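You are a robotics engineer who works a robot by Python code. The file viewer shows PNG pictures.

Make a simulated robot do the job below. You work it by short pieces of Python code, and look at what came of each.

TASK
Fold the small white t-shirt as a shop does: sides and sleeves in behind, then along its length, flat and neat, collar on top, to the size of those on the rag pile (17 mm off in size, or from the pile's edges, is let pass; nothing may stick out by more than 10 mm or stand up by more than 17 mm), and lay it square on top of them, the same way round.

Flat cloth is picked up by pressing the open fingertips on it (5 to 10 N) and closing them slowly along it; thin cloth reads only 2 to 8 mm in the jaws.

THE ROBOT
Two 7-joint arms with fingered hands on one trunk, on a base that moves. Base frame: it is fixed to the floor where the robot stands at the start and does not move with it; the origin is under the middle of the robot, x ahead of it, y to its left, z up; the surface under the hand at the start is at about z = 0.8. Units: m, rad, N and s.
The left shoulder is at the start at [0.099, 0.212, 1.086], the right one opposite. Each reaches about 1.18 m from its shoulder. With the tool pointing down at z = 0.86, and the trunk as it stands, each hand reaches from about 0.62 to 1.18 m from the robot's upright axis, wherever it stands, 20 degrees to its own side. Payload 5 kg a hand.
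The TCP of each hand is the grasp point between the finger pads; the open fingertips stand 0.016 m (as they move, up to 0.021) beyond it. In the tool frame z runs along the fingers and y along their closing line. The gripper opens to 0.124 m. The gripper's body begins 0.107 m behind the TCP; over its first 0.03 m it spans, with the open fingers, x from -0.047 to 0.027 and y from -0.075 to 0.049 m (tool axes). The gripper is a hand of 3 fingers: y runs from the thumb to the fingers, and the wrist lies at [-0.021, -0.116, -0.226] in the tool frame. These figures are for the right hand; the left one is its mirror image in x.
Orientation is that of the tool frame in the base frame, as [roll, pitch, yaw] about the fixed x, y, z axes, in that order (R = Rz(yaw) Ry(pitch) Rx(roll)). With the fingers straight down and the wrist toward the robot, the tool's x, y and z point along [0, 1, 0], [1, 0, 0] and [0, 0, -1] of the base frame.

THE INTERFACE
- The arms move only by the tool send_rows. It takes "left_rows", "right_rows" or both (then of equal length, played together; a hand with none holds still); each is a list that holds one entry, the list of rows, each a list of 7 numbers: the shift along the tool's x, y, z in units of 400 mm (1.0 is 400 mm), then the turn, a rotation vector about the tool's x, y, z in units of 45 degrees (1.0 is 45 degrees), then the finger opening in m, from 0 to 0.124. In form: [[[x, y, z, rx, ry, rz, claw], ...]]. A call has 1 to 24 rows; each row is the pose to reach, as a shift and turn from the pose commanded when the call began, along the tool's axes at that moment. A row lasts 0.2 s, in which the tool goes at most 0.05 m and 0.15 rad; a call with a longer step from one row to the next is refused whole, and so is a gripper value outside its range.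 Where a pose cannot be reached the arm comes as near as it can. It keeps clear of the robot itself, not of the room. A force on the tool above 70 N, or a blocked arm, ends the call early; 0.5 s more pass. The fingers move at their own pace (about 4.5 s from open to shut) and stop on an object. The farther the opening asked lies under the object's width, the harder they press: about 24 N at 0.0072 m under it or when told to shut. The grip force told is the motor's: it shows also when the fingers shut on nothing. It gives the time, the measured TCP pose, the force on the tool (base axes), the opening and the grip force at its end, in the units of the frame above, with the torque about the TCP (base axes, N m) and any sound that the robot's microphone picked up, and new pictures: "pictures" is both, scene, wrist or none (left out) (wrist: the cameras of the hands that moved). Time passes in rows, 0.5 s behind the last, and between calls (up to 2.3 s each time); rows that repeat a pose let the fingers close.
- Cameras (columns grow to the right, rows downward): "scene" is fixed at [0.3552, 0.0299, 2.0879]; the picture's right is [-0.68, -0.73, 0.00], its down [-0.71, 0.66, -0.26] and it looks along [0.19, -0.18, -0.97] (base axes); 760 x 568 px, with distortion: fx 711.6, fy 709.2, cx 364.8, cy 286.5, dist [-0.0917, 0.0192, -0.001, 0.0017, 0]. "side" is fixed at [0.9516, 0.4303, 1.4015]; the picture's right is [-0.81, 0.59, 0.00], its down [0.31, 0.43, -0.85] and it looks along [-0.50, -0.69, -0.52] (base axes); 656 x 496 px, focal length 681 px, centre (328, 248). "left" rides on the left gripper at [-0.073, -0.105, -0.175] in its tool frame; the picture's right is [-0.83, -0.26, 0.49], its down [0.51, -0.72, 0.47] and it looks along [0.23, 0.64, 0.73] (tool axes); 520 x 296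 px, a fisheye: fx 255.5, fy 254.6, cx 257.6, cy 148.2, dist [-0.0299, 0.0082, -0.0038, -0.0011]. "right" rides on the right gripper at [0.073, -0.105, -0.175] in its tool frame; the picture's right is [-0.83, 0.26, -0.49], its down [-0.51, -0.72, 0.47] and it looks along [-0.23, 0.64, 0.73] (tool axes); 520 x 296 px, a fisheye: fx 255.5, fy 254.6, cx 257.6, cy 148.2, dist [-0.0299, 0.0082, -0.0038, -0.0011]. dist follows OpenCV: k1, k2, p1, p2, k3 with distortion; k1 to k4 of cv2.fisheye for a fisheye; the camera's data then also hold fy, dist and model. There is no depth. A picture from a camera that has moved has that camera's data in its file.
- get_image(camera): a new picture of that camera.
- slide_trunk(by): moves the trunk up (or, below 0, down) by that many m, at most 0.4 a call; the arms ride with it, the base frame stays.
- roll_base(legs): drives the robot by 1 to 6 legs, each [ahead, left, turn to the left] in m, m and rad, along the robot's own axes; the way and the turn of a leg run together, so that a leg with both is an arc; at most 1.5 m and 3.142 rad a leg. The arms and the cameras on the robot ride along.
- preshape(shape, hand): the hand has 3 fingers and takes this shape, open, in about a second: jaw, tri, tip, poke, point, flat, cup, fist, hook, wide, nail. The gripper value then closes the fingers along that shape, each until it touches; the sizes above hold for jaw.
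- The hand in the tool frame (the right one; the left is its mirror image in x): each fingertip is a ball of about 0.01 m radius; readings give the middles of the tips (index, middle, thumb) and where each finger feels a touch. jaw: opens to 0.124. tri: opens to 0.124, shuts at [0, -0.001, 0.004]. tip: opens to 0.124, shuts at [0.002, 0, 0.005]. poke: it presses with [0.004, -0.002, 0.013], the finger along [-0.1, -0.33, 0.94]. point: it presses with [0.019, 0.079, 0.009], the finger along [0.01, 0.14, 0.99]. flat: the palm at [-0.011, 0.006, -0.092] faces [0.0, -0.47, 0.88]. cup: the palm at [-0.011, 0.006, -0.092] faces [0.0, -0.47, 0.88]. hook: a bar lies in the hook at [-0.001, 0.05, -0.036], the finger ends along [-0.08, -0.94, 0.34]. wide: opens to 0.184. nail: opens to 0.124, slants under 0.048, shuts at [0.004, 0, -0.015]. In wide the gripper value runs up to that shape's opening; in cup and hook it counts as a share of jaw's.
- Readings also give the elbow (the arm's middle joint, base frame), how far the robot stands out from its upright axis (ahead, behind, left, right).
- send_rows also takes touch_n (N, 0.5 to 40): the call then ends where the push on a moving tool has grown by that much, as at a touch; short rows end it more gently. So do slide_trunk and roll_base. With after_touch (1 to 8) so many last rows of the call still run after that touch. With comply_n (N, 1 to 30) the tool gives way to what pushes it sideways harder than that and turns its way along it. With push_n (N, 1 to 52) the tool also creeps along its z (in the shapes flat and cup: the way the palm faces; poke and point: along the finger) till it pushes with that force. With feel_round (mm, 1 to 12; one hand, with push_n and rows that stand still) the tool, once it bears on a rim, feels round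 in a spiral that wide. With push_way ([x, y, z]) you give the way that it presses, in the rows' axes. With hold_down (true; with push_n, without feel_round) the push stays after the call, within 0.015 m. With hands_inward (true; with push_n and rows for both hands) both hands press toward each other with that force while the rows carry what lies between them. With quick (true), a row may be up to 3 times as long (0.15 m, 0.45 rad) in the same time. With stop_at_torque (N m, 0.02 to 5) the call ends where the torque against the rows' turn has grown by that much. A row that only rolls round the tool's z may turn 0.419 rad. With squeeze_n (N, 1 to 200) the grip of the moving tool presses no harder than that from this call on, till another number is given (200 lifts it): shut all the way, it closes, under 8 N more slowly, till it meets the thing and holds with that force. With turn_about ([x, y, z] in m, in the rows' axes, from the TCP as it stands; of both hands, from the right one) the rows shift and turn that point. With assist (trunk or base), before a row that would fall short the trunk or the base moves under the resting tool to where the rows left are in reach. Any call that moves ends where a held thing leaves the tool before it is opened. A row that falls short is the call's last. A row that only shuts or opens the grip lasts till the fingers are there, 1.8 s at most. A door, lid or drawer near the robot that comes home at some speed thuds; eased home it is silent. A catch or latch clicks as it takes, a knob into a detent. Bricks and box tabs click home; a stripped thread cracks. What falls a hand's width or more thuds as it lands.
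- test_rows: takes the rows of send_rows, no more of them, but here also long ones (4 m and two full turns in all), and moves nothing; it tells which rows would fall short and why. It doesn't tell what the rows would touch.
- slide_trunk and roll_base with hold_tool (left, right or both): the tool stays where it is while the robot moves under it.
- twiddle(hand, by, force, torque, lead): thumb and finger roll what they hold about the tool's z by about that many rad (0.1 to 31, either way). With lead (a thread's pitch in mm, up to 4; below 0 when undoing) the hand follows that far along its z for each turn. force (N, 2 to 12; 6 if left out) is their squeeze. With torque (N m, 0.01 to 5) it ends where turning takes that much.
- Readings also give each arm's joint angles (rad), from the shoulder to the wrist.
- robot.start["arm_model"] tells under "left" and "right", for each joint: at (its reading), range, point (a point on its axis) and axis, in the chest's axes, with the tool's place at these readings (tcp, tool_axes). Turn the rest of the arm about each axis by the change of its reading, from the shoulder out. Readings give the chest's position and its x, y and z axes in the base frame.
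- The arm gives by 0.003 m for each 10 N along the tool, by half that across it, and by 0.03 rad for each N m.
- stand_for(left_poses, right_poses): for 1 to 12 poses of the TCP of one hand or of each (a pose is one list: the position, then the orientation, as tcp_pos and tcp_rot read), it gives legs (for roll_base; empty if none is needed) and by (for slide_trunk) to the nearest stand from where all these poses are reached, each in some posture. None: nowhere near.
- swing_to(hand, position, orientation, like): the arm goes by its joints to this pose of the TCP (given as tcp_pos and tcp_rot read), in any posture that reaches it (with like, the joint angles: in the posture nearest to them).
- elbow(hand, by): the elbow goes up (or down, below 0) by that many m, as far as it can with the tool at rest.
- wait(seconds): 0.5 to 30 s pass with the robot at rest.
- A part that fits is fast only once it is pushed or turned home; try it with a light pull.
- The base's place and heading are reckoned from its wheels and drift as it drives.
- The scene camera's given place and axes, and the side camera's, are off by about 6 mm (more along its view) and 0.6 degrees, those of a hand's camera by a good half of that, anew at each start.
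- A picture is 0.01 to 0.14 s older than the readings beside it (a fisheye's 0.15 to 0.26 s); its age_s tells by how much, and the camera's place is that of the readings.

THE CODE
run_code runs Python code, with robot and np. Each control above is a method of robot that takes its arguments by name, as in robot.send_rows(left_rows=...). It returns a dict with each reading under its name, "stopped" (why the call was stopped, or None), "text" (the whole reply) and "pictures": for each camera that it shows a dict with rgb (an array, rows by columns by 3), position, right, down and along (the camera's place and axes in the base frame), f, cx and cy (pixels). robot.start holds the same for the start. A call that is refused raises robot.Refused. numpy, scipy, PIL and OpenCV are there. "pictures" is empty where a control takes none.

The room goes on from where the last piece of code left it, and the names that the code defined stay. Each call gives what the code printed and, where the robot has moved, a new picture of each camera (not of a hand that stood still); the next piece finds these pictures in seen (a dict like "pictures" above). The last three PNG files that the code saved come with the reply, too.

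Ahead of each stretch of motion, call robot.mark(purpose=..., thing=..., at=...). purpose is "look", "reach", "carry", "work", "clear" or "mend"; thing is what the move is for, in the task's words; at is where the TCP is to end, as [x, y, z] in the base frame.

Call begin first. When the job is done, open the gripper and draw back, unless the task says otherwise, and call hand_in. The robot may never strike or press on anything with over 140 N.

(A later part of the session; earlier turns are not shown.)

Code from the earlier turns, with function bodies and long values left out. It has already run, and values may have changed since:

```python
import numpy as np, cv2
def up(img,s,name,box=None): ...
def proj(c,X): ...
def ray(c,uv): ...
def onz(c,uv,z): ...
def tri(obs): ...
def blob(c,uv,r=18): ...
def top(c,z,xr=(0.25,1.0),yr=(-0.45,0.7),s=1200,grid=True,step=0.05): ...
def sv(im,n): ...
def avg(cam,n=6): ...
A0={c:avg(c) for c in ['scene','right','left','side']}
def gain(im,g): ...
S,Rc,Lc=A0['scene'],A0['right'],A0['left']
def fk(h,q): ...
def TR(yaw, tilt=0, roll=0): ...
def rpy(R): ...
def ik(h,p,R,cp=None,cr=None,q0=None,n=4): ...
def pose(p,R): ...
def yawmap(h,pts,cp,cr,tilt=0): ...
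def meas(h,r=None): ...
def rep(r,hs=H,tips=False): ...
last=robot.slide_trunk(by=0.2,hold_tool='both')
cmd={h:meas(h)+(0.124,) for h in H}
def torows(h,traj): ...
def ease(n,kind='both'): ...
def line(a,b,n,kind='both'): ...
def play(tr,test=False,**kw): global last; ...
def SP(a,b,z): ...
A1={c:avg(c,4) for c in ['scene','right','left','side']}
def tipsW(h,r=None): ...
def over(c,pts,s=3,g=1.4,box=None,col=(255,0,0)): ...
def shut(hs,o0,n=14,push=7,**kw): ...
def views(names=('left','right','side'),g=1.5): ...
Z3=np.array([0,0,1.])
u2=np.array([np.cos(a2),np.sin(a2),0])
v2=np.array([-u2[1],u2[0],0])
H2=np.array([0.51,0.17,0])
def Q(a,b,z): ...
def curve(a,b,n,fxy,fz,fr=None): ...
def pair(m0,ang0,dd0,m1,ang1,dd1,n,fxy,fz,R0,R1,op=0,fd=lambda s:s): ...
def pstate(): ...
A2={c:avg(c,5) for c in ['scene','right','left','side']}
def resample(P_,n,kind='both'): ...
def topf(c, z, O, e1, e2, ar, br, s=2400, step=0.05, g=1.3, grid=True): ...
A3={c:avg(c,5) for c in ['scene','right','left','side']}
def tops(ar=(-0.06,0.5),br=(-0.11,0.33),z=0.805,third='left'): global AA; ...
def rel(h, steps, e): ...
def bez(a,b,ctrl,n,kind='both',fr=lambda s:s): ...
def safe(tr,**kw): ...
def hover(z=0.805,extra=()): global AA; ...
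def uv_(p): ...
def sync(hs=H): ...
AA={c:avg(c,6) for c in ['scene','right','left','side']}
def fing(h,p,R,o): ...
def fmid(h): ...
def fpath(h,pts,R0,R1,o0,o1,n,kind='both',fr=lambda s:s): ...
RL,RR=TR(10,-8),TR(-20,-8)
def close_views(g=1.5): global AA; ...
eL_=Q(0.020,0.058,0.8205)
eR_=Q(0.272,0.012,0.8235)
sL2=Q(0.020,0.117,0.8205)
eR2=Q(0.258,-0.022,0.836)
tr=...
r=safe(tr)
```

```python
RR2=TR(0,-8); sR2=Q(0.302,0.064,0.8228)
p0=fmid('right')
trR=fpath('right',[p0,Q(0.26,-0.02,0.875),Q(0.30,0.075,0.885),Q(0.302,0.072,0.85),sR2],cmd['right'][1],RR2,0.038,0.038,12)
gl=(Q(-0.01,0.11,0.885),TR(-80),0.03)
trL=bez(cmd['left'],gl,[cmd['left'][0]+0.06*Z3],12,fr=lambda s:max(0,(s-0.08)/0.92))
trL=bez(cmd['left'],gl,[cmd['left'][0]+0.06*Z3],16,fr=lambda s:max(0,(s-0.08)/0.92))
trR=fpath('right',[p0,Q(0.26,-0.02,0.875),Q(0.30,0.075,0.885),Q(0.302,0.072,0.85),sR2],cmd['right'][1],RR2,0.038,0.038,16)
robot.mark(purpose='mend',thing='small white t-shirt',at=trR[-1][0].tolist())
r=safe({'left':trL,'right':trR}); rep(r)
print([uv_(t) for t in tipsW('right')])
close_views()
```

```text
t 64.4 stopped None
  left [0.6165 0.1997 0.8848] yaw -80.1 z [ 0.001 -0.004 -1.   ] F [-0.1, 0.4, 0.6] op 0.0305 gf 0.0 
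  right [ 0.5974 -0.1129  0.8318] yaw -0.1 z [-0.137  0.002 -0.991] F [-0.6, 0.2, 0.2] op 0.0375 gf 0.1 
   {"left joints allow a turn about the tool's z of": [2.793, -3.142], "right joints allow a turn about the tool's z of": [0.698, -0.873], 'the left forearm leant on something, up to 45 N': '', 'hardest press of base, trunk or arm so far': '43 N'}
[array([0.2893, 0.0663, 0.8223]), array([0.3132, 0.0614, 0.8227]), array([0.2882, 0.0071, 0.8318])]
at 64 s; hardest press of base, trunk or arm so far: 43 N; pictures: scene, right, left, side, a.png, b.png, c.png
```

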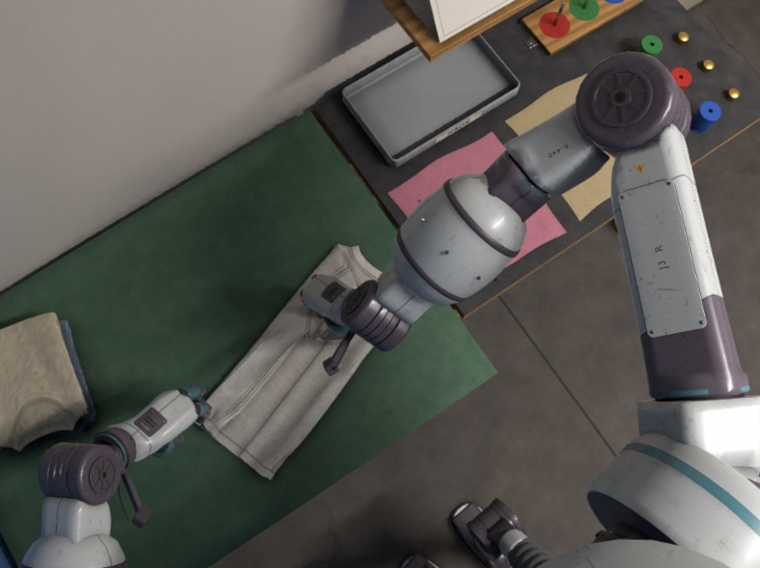

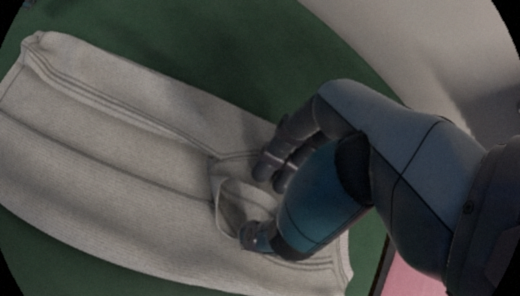

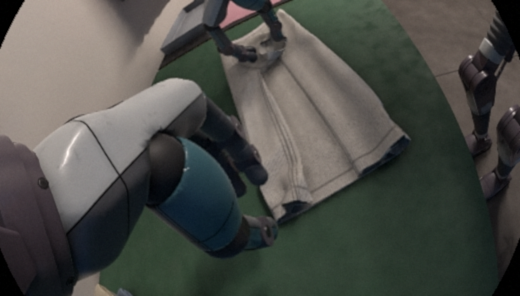

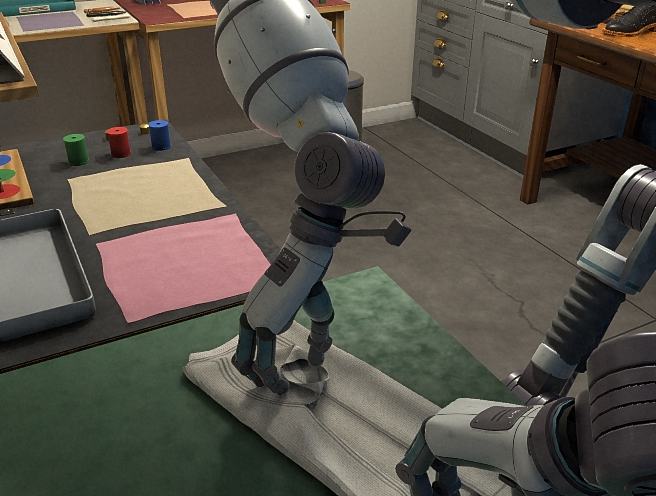

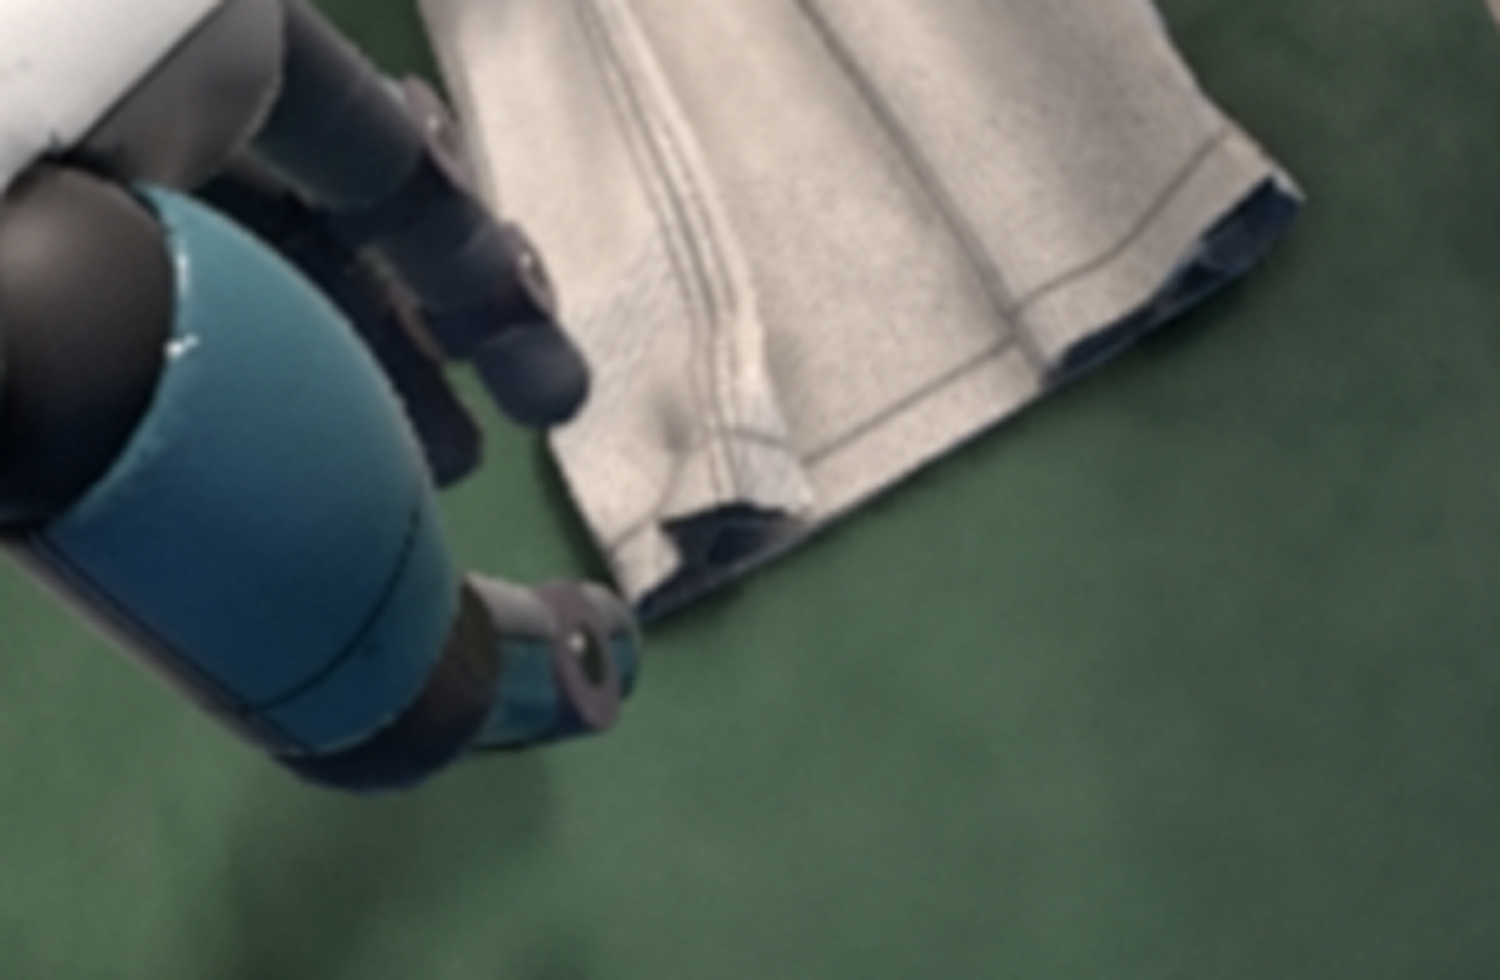

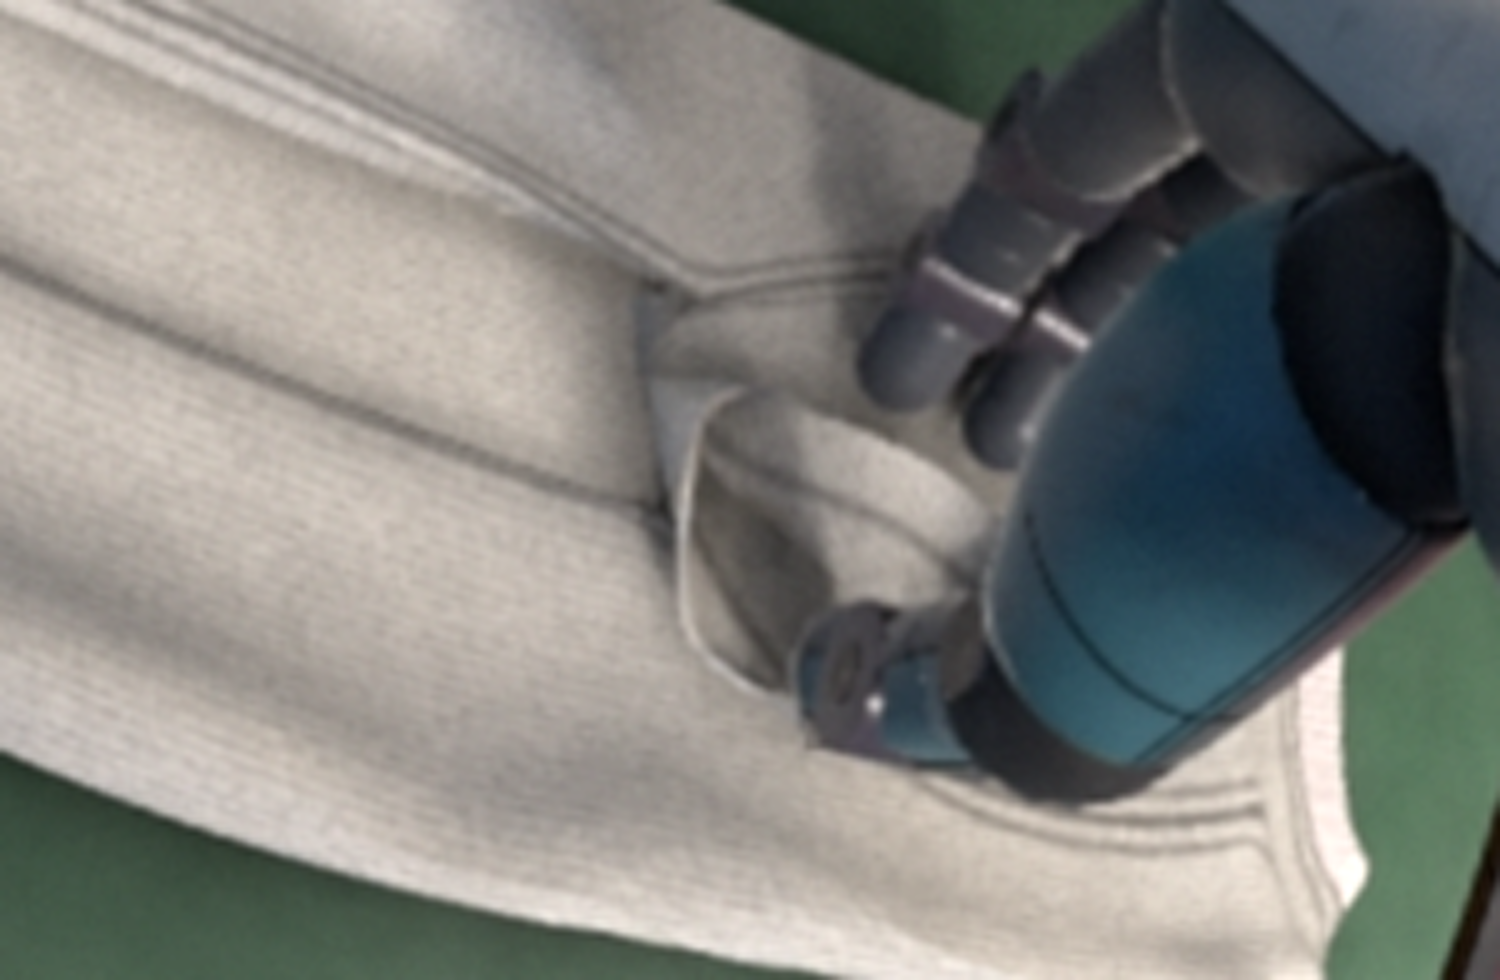

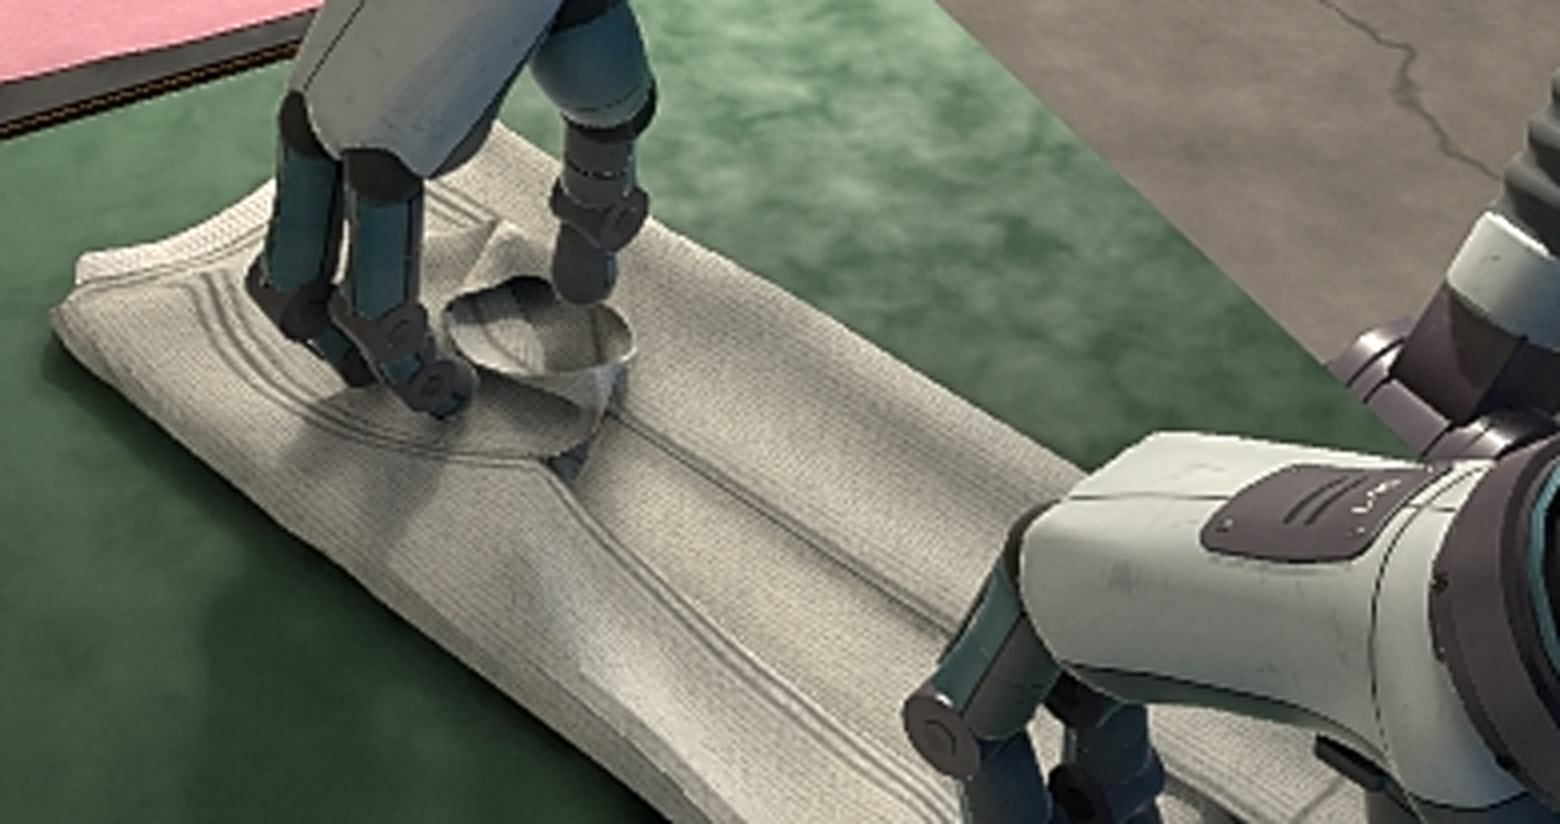

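```python
print(last['text'])
def armpts(h,r=None):
    r=r or last; cp=np.array(r['chest position']); cr=np.array(r['chest axes']).T
    return [cr@x+cp for x in fk(h,r[h+'_joint angles'])[2]]
print(np.array(armpts('left')))
up(gain(AA['scene']['rgb'],1.5),6,'a.png',(0,400,200,568))
up(gain(A0['scene']['rgb'],1.5),6,'b.png',(0,400,200,568))
up(gain(AA['left']['rgb'],1.3),3,'c.png')
# panel foot on the table from the first left picture and the scene
for uv in [(158,230),(158,290),(157,260)]: print('panel foot',onz(A0['left'],uv,0.80))
for uv in [(2,535),(14,565)]: print('scene',onz(A0['scene'],uv,0.80))
```

```text
t: 64.4
left_tcp_pos: [0.6165, 0.1997, 0.8848]
left_tcp_rot: [3.138, 0.0, 0.173]
left_force: [-0.1, 0.4, 0.6]
left_torque: [-0.02, -0.03, 0.04]
left_opening: 0.0305
left_finger_force: 0.0
left_shape: jaw
left_fingertips: [[-0.0095, 0.024, 0.0053], [0.0147, 0.0233, 0.0052], [0.0002, -0.0265, 0.0047]]
left_joint angles: [1.152, 0.988, -0.902, 1.902, 1.573, -1.138, -0.724]
left_elbow: [0.272, 0.5961, 1.09]
right_tcp_pos: [0.5974, -0.1129, 0.8318]
right_tcp_rot: [-3.004, -0.002, 1.569]
right_force: [-0.6, 0.2, 0.2]
right_torque: [-0.04, -0.09, -0.03]
right_opening: 0.0375
right_finger_force: 0.1
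right_shape: jaw
right_fingertips: [[0.0095, 0.0292, 0.0056], [-0.0148, 0.0285, 0.0052], [0.0003, -0.0301, 0.0042]]
right_joint angles: [-1.002, 2.464, 0.836, 2.136, 0.717, -1.018, 1.824]
right_elbow: [0.448, -0.491, 1.3261]
left joints allow a turn about the tool's z of: [2.793, -3.142]
right joints allow a turn about the tool's z of: [0.698, -0.873]
the left forearm leant on something, up to 45 N
trunk travel left (down, up): [-0.475, 0.089]
robot x, y, heading: [0.0013, -0.0021, -0.001]
stands out: [0.68, 0.26, 0.69, 0.59]
chest position: [0.0418, 0.0001, 1.2923]
chest axes: [[0.9208, -0.0001, -0.39], [0.0001, 1.0, 0.0001], [0.39, -0.0002, 0.9208]]
hardest press of base, trunk or arm so far: 43 N
[[0.0602 0.128  1.2845]
 [0.0602 0.2118 1.2845]
 [0.1142 0.3317 1.2269]
 [0.2723 0.5957 1.0902]
 [0.3986 0.5229 1.087 ]
 [0.6175 0.3187 1.1104]
 [0.6233 0.2859 1.0666]]
panel foot [0.8494 0.5593 0.8   ]
panel foot [0.6955 0.5838 0.8   ]
panel foot [0.7714 0.5737 0.8   ]
scene [0.7104 0.5789 0.8   ]
scene [0.655  0.5934 0.8   ]
at 64 s; hardest press of base, trunk or arm so far: 43 N; pictures: a.png, b.png, c.png
```

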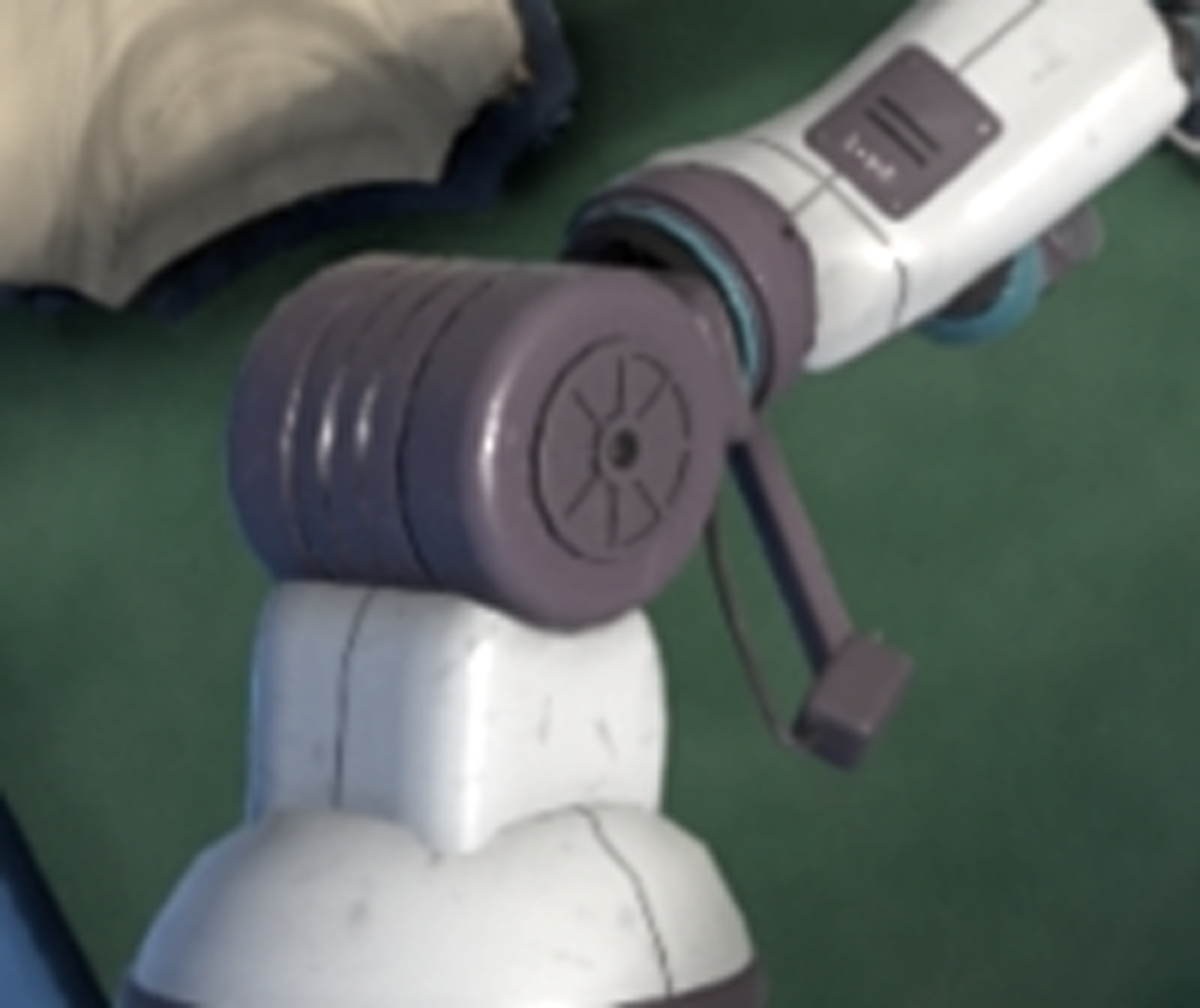

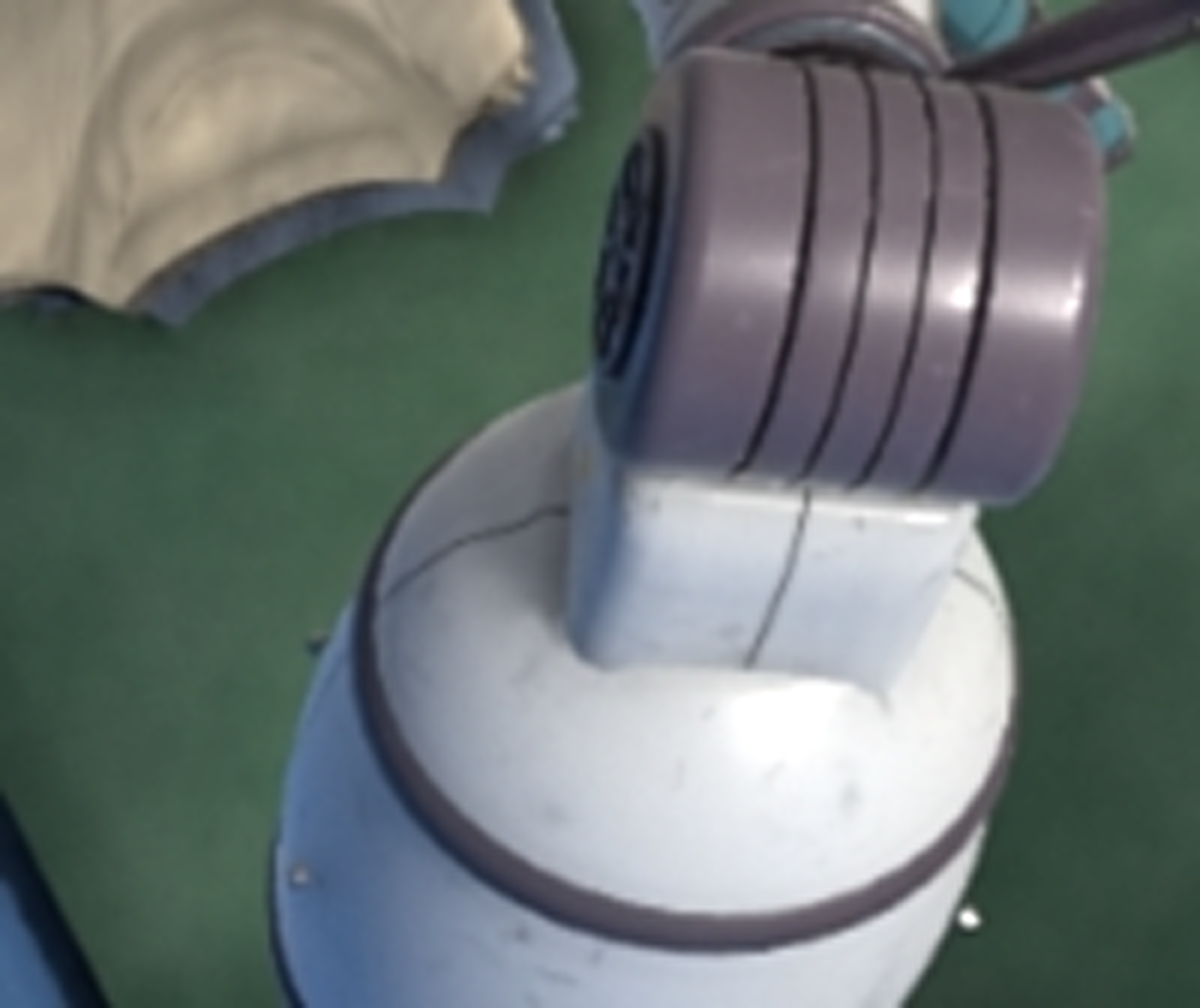

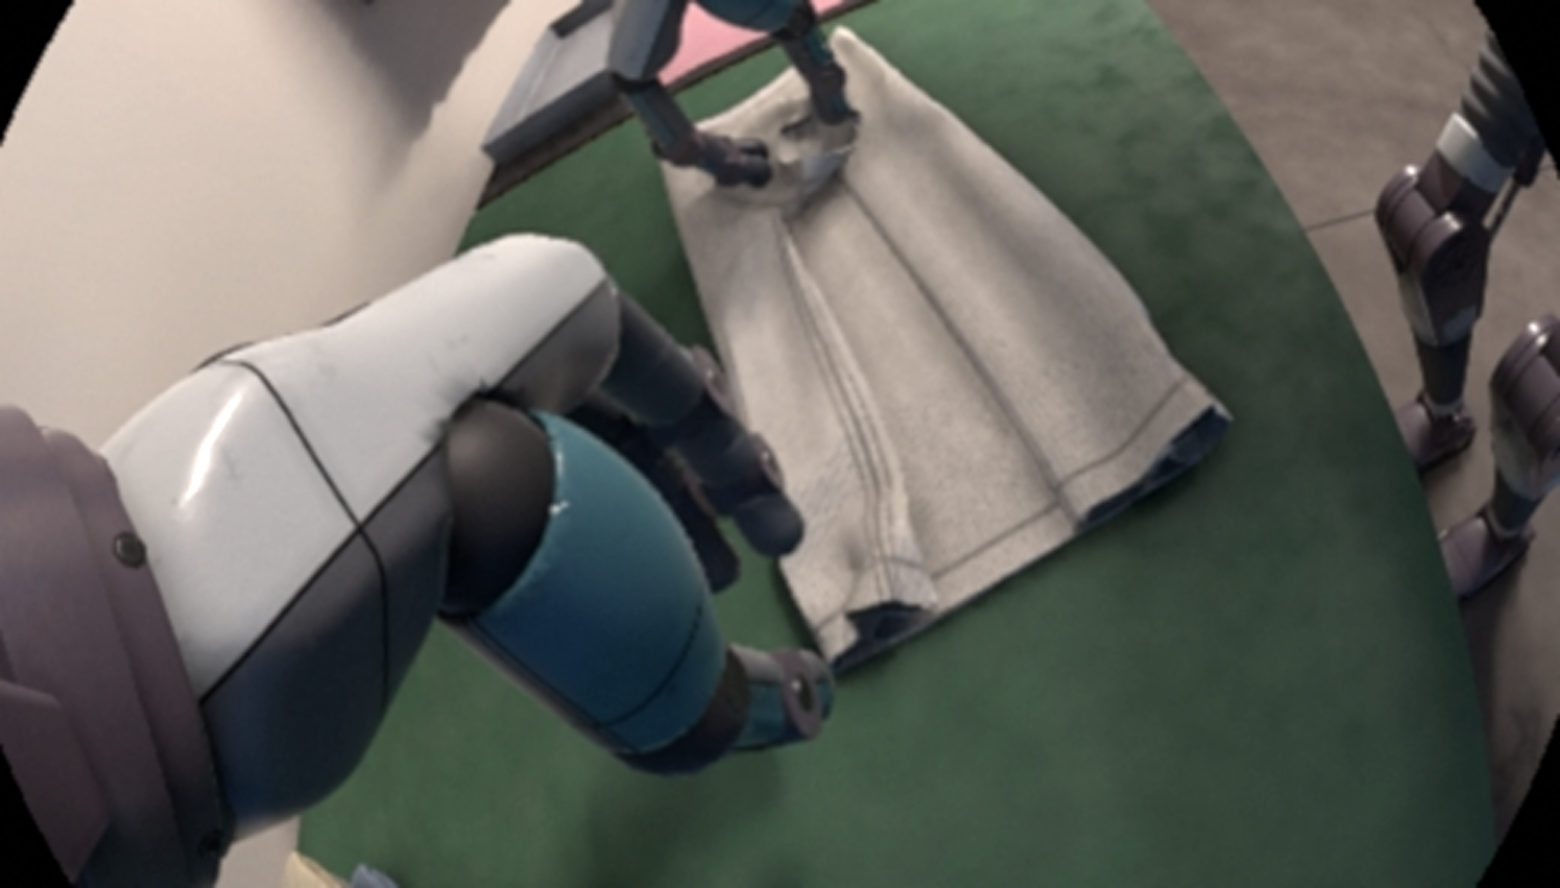

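```python
robot.mark(purpose='mend',thing='left elbow away from the side panel',at=cmd['left'][0].tolist())
last=robot.elbow(hand='left',by=-0.17); rep(last); print(last['left_joint angles'],last['left_elbow'],last['stands out']); print(np.array(armpts('left')))
```

```text
t 66.3 stopped None
  left [0.616  0.1992 0.8846] yaw -80.1 z [ 0.003 -0.005 -1.   ] F [-0.1, 0.4, 0.8] op 0.0305 gf 0.2 
  right [ 0.5971 -0.113   0.8321] yaw -0.1 z [-0.137  0.003 -0.991] F [-0.3, 0.4, -0.3] op 0.0375 gf 0.1 
   {'hardest press of base, trunk or arm so far': '43 N'}
[0.785, 0.585, -0.251, 1.902, 1.251, -1.639, -0.806] [0.243, 0.468, 0.923] [0.68, 0.26, 0.56, 0.59]
[[0.0598 0.1277 1.2848]
 [0.0598 0.2115 1.2849]
 [0.1048 0.2908 1.174 ]
 [0.2437 0.4683 0.9238]
 [0.3779 0.4316 0.9674]
 [0.6168 0.3188 1.11  ]
 [0.6228 0.286  1.0662]]
at 66 s; hardest press of base, trunk or arm so far: 43 N; pictures: scene, side
```

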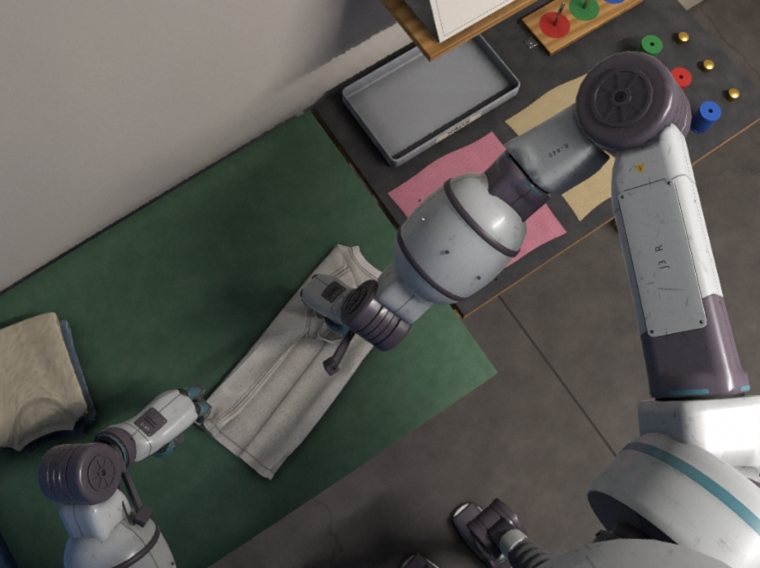

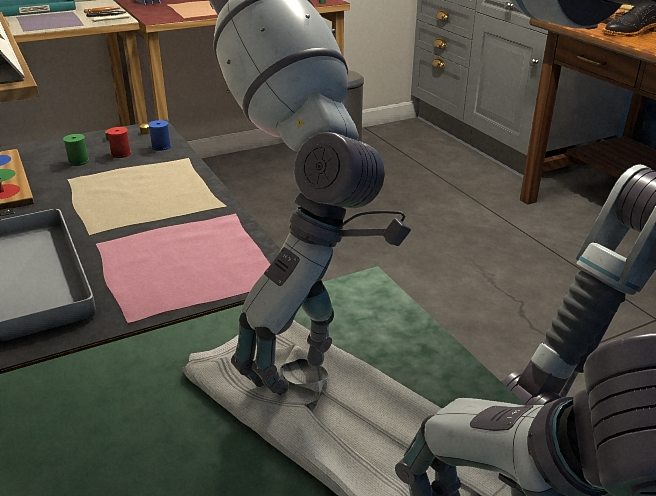

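```python
sync(['left'])
pts=[sR2,Q(0.303,0.03,0.8222),Q(0.306,0.0,0.8222),Q(0.309,-0.025,0.8235),Q(0.311,-0.046,0.828)]
trR=fpath('right',pts,RR2,TR(5,-8),0.038,0.038,13)
robot.mark(purpose='mend',thing='small white t-shirt',at=trR[-1][0].tolist())
r=safe({'right':trR}); rep(r)
close_views()
```

```text
t 69.2 stopped None
  left [0.6162 0.1992 0.885 ] yaw -80.1 z [ 0.003 -0.003 -1.   ] F [-0.2, 0.1, 0.8] op 0.0305 gf 0.1 
  right [ 0.4903 -0.1431  0.8369] yaw 4.7 z [-0.132 -0.008 -0.991] F [-0.3, -0.1, -0.2] op 0.0375 gf 0.0 
   {"right joints allow a turn about the tool's z of": [1.047, -1.222], 'hardest press of base, trunk or arm so far': '43 N'}
at 69 s; hardest press of base, trunk or arm so far: 43 N; pictures: scene, right, side, a.png, b.png, c.png
```

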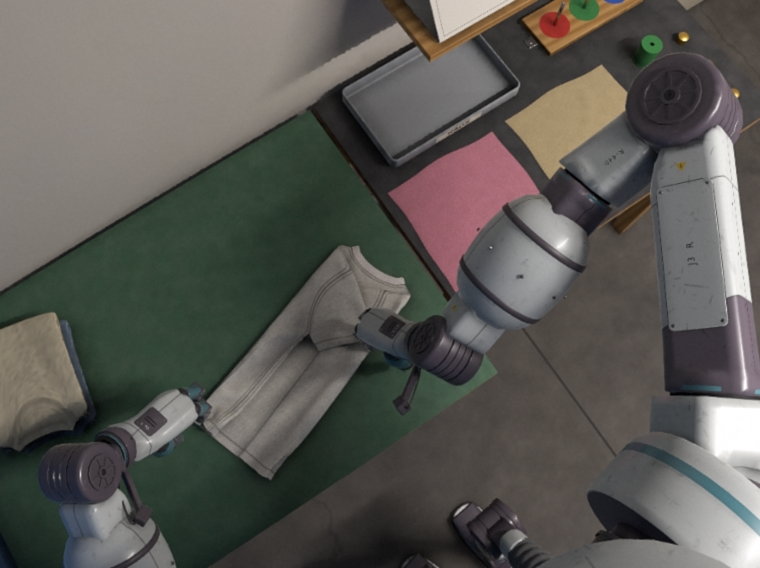

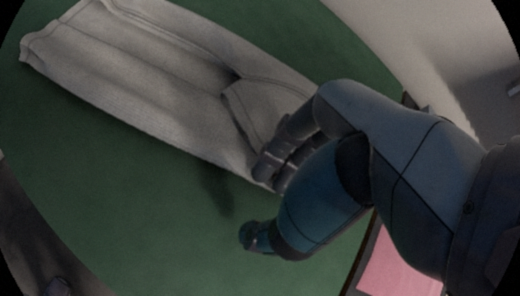

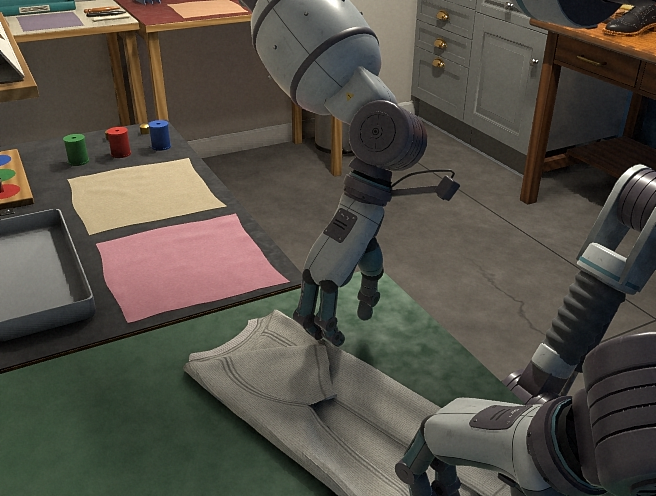

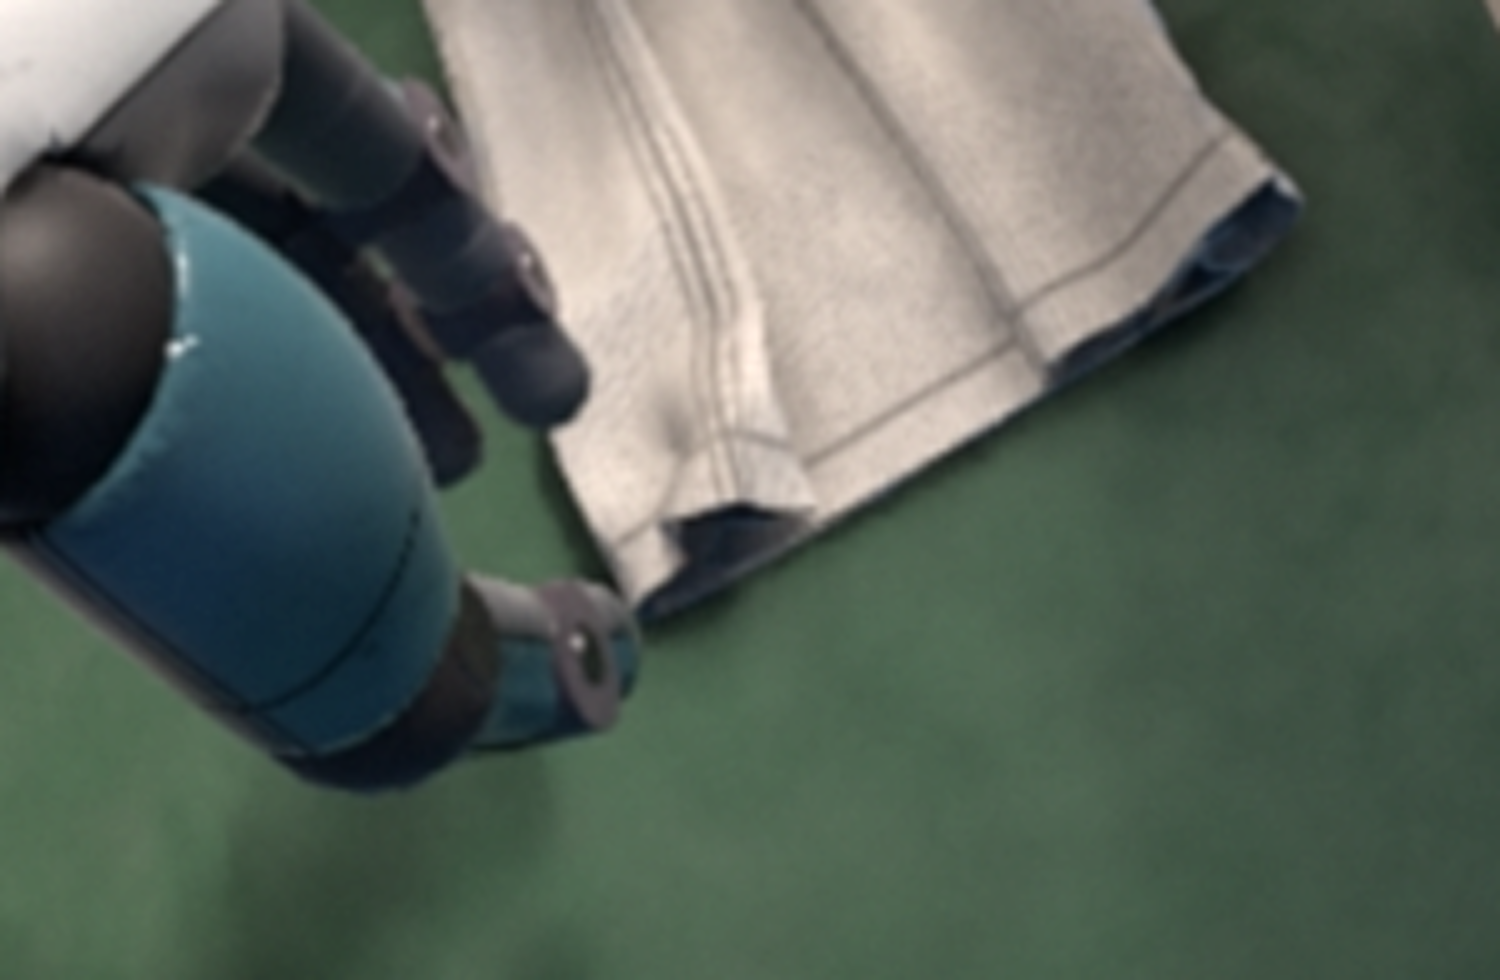

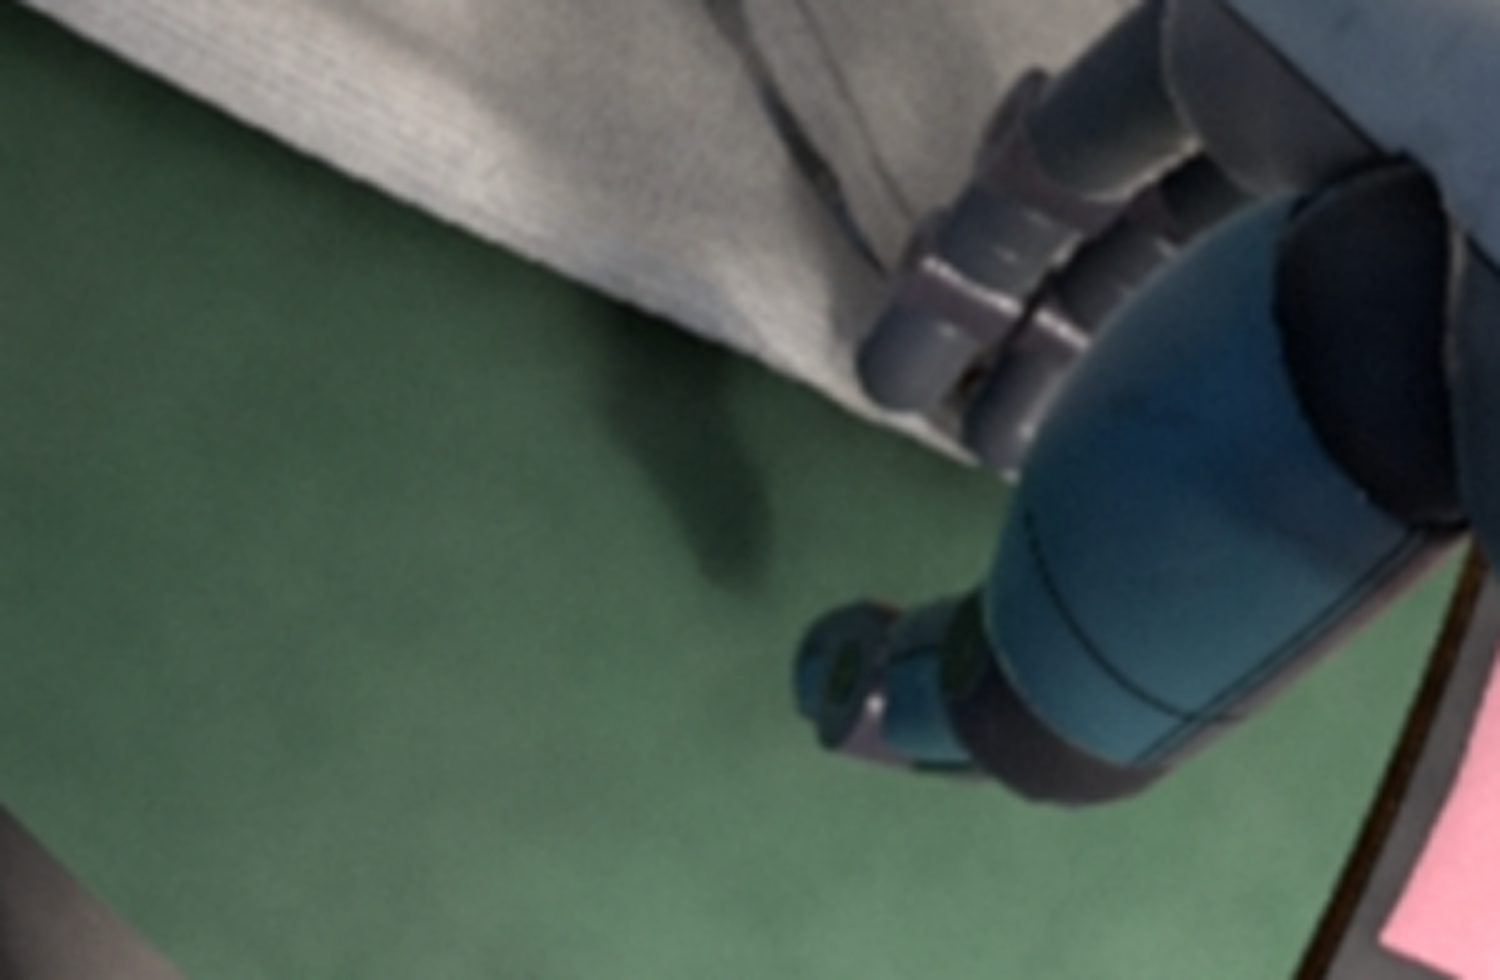

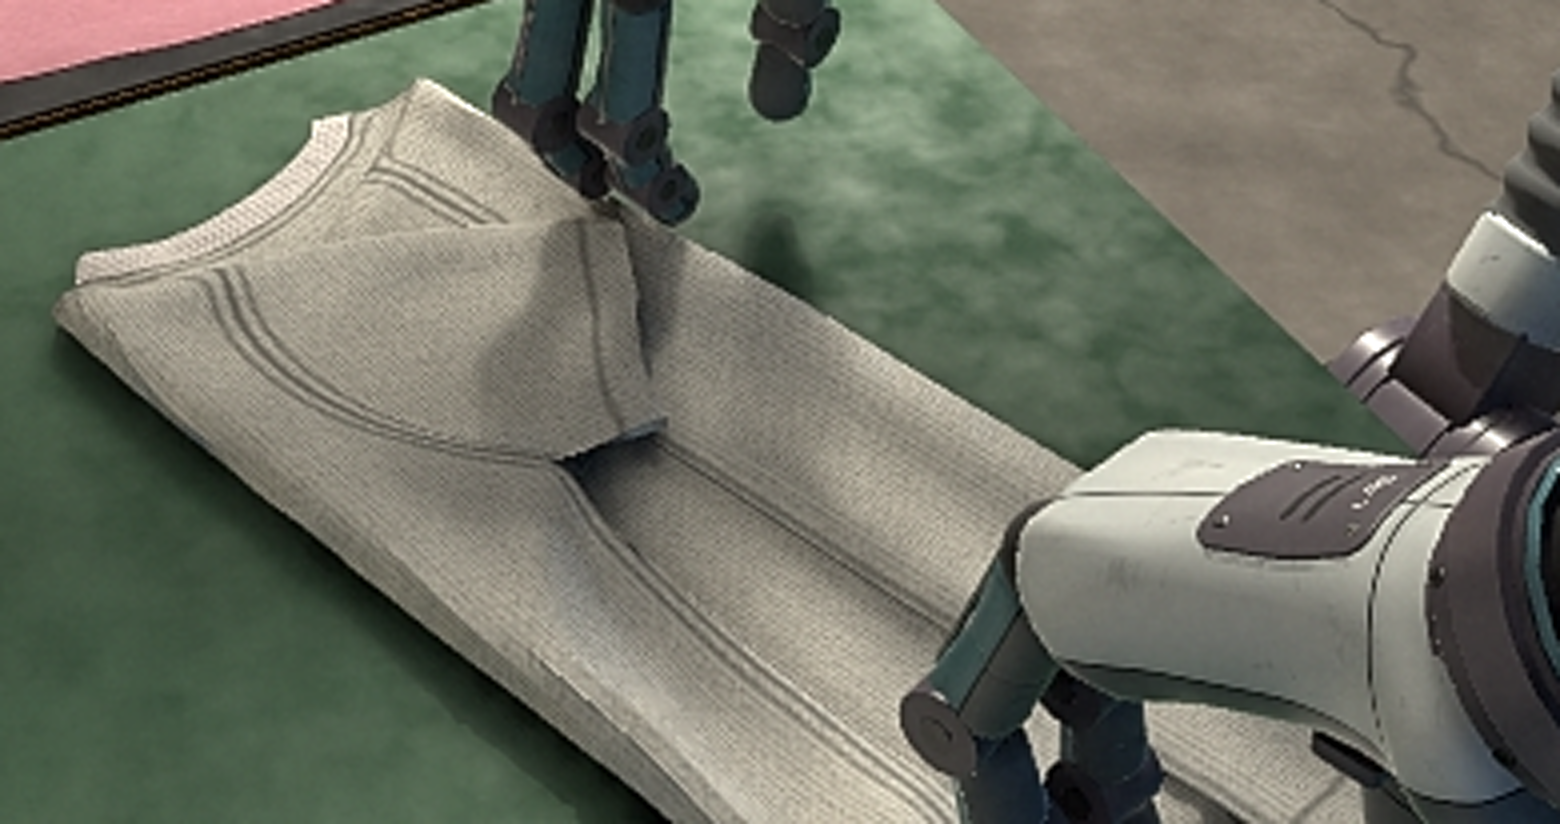

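```python
X,e=tri([(A0['left'],(178,56.5)),(A1['left'],(67.7,80.5)),(A3['left'],(231,63.5))]); print('sign corner',X,e)
for uv in [(0,292),(100,233),(200,176),(300,117)]: print('table back edge',onz(S,uv,0.801))
print('wall/panel corner at table',onz(A2['left'],(246,246.5),0.801))
sv(topf(AA['scene'],0.812,H2,u2,v2,(-0.06,0.5),(-0.08,0.2),step=0.025),'a.png')
ap=np.radians(-19.6); pa=np.array([np.cos(ap),np.sin(ap),0]); pb=np.array([-pa[1],pa[0],0]); PO=np.array([0.772,0.402,0])
ims=[topf(c,0.857,PO,-pb,pa,(-0.13,0.13),(-0.04,0.28),s=2400,step=0.025,g=1.5) for c in (A0['scene'],A0['right'],A2['left'])]
sv(np.hstack(ims),'b.png')
up(gain(A2['left']['rgb'],1.5),8,'c.png',(210,220,360,296))
```

```text
sign corner [1.0844 0.2763 1.0056] [array([-1. ,  0.1]), array([0.4, 1.4]), array([ 0.7, -0.8])]
table back edge [1.0761 0.3164 0.801 ]
table back edge [1.0366 0.099  0.801 ]
table back edge [ 0.9949 -0.1202  0.801 ]
table back edge [ 0.957  -0.3499  0.801 ]
wall/panel corner at table [1.0935 0.5199 0.801 ]
at 69 s; hardest press of base, trunk or arm so far: 43 N; pictures: a.png, b.png, c.png
```

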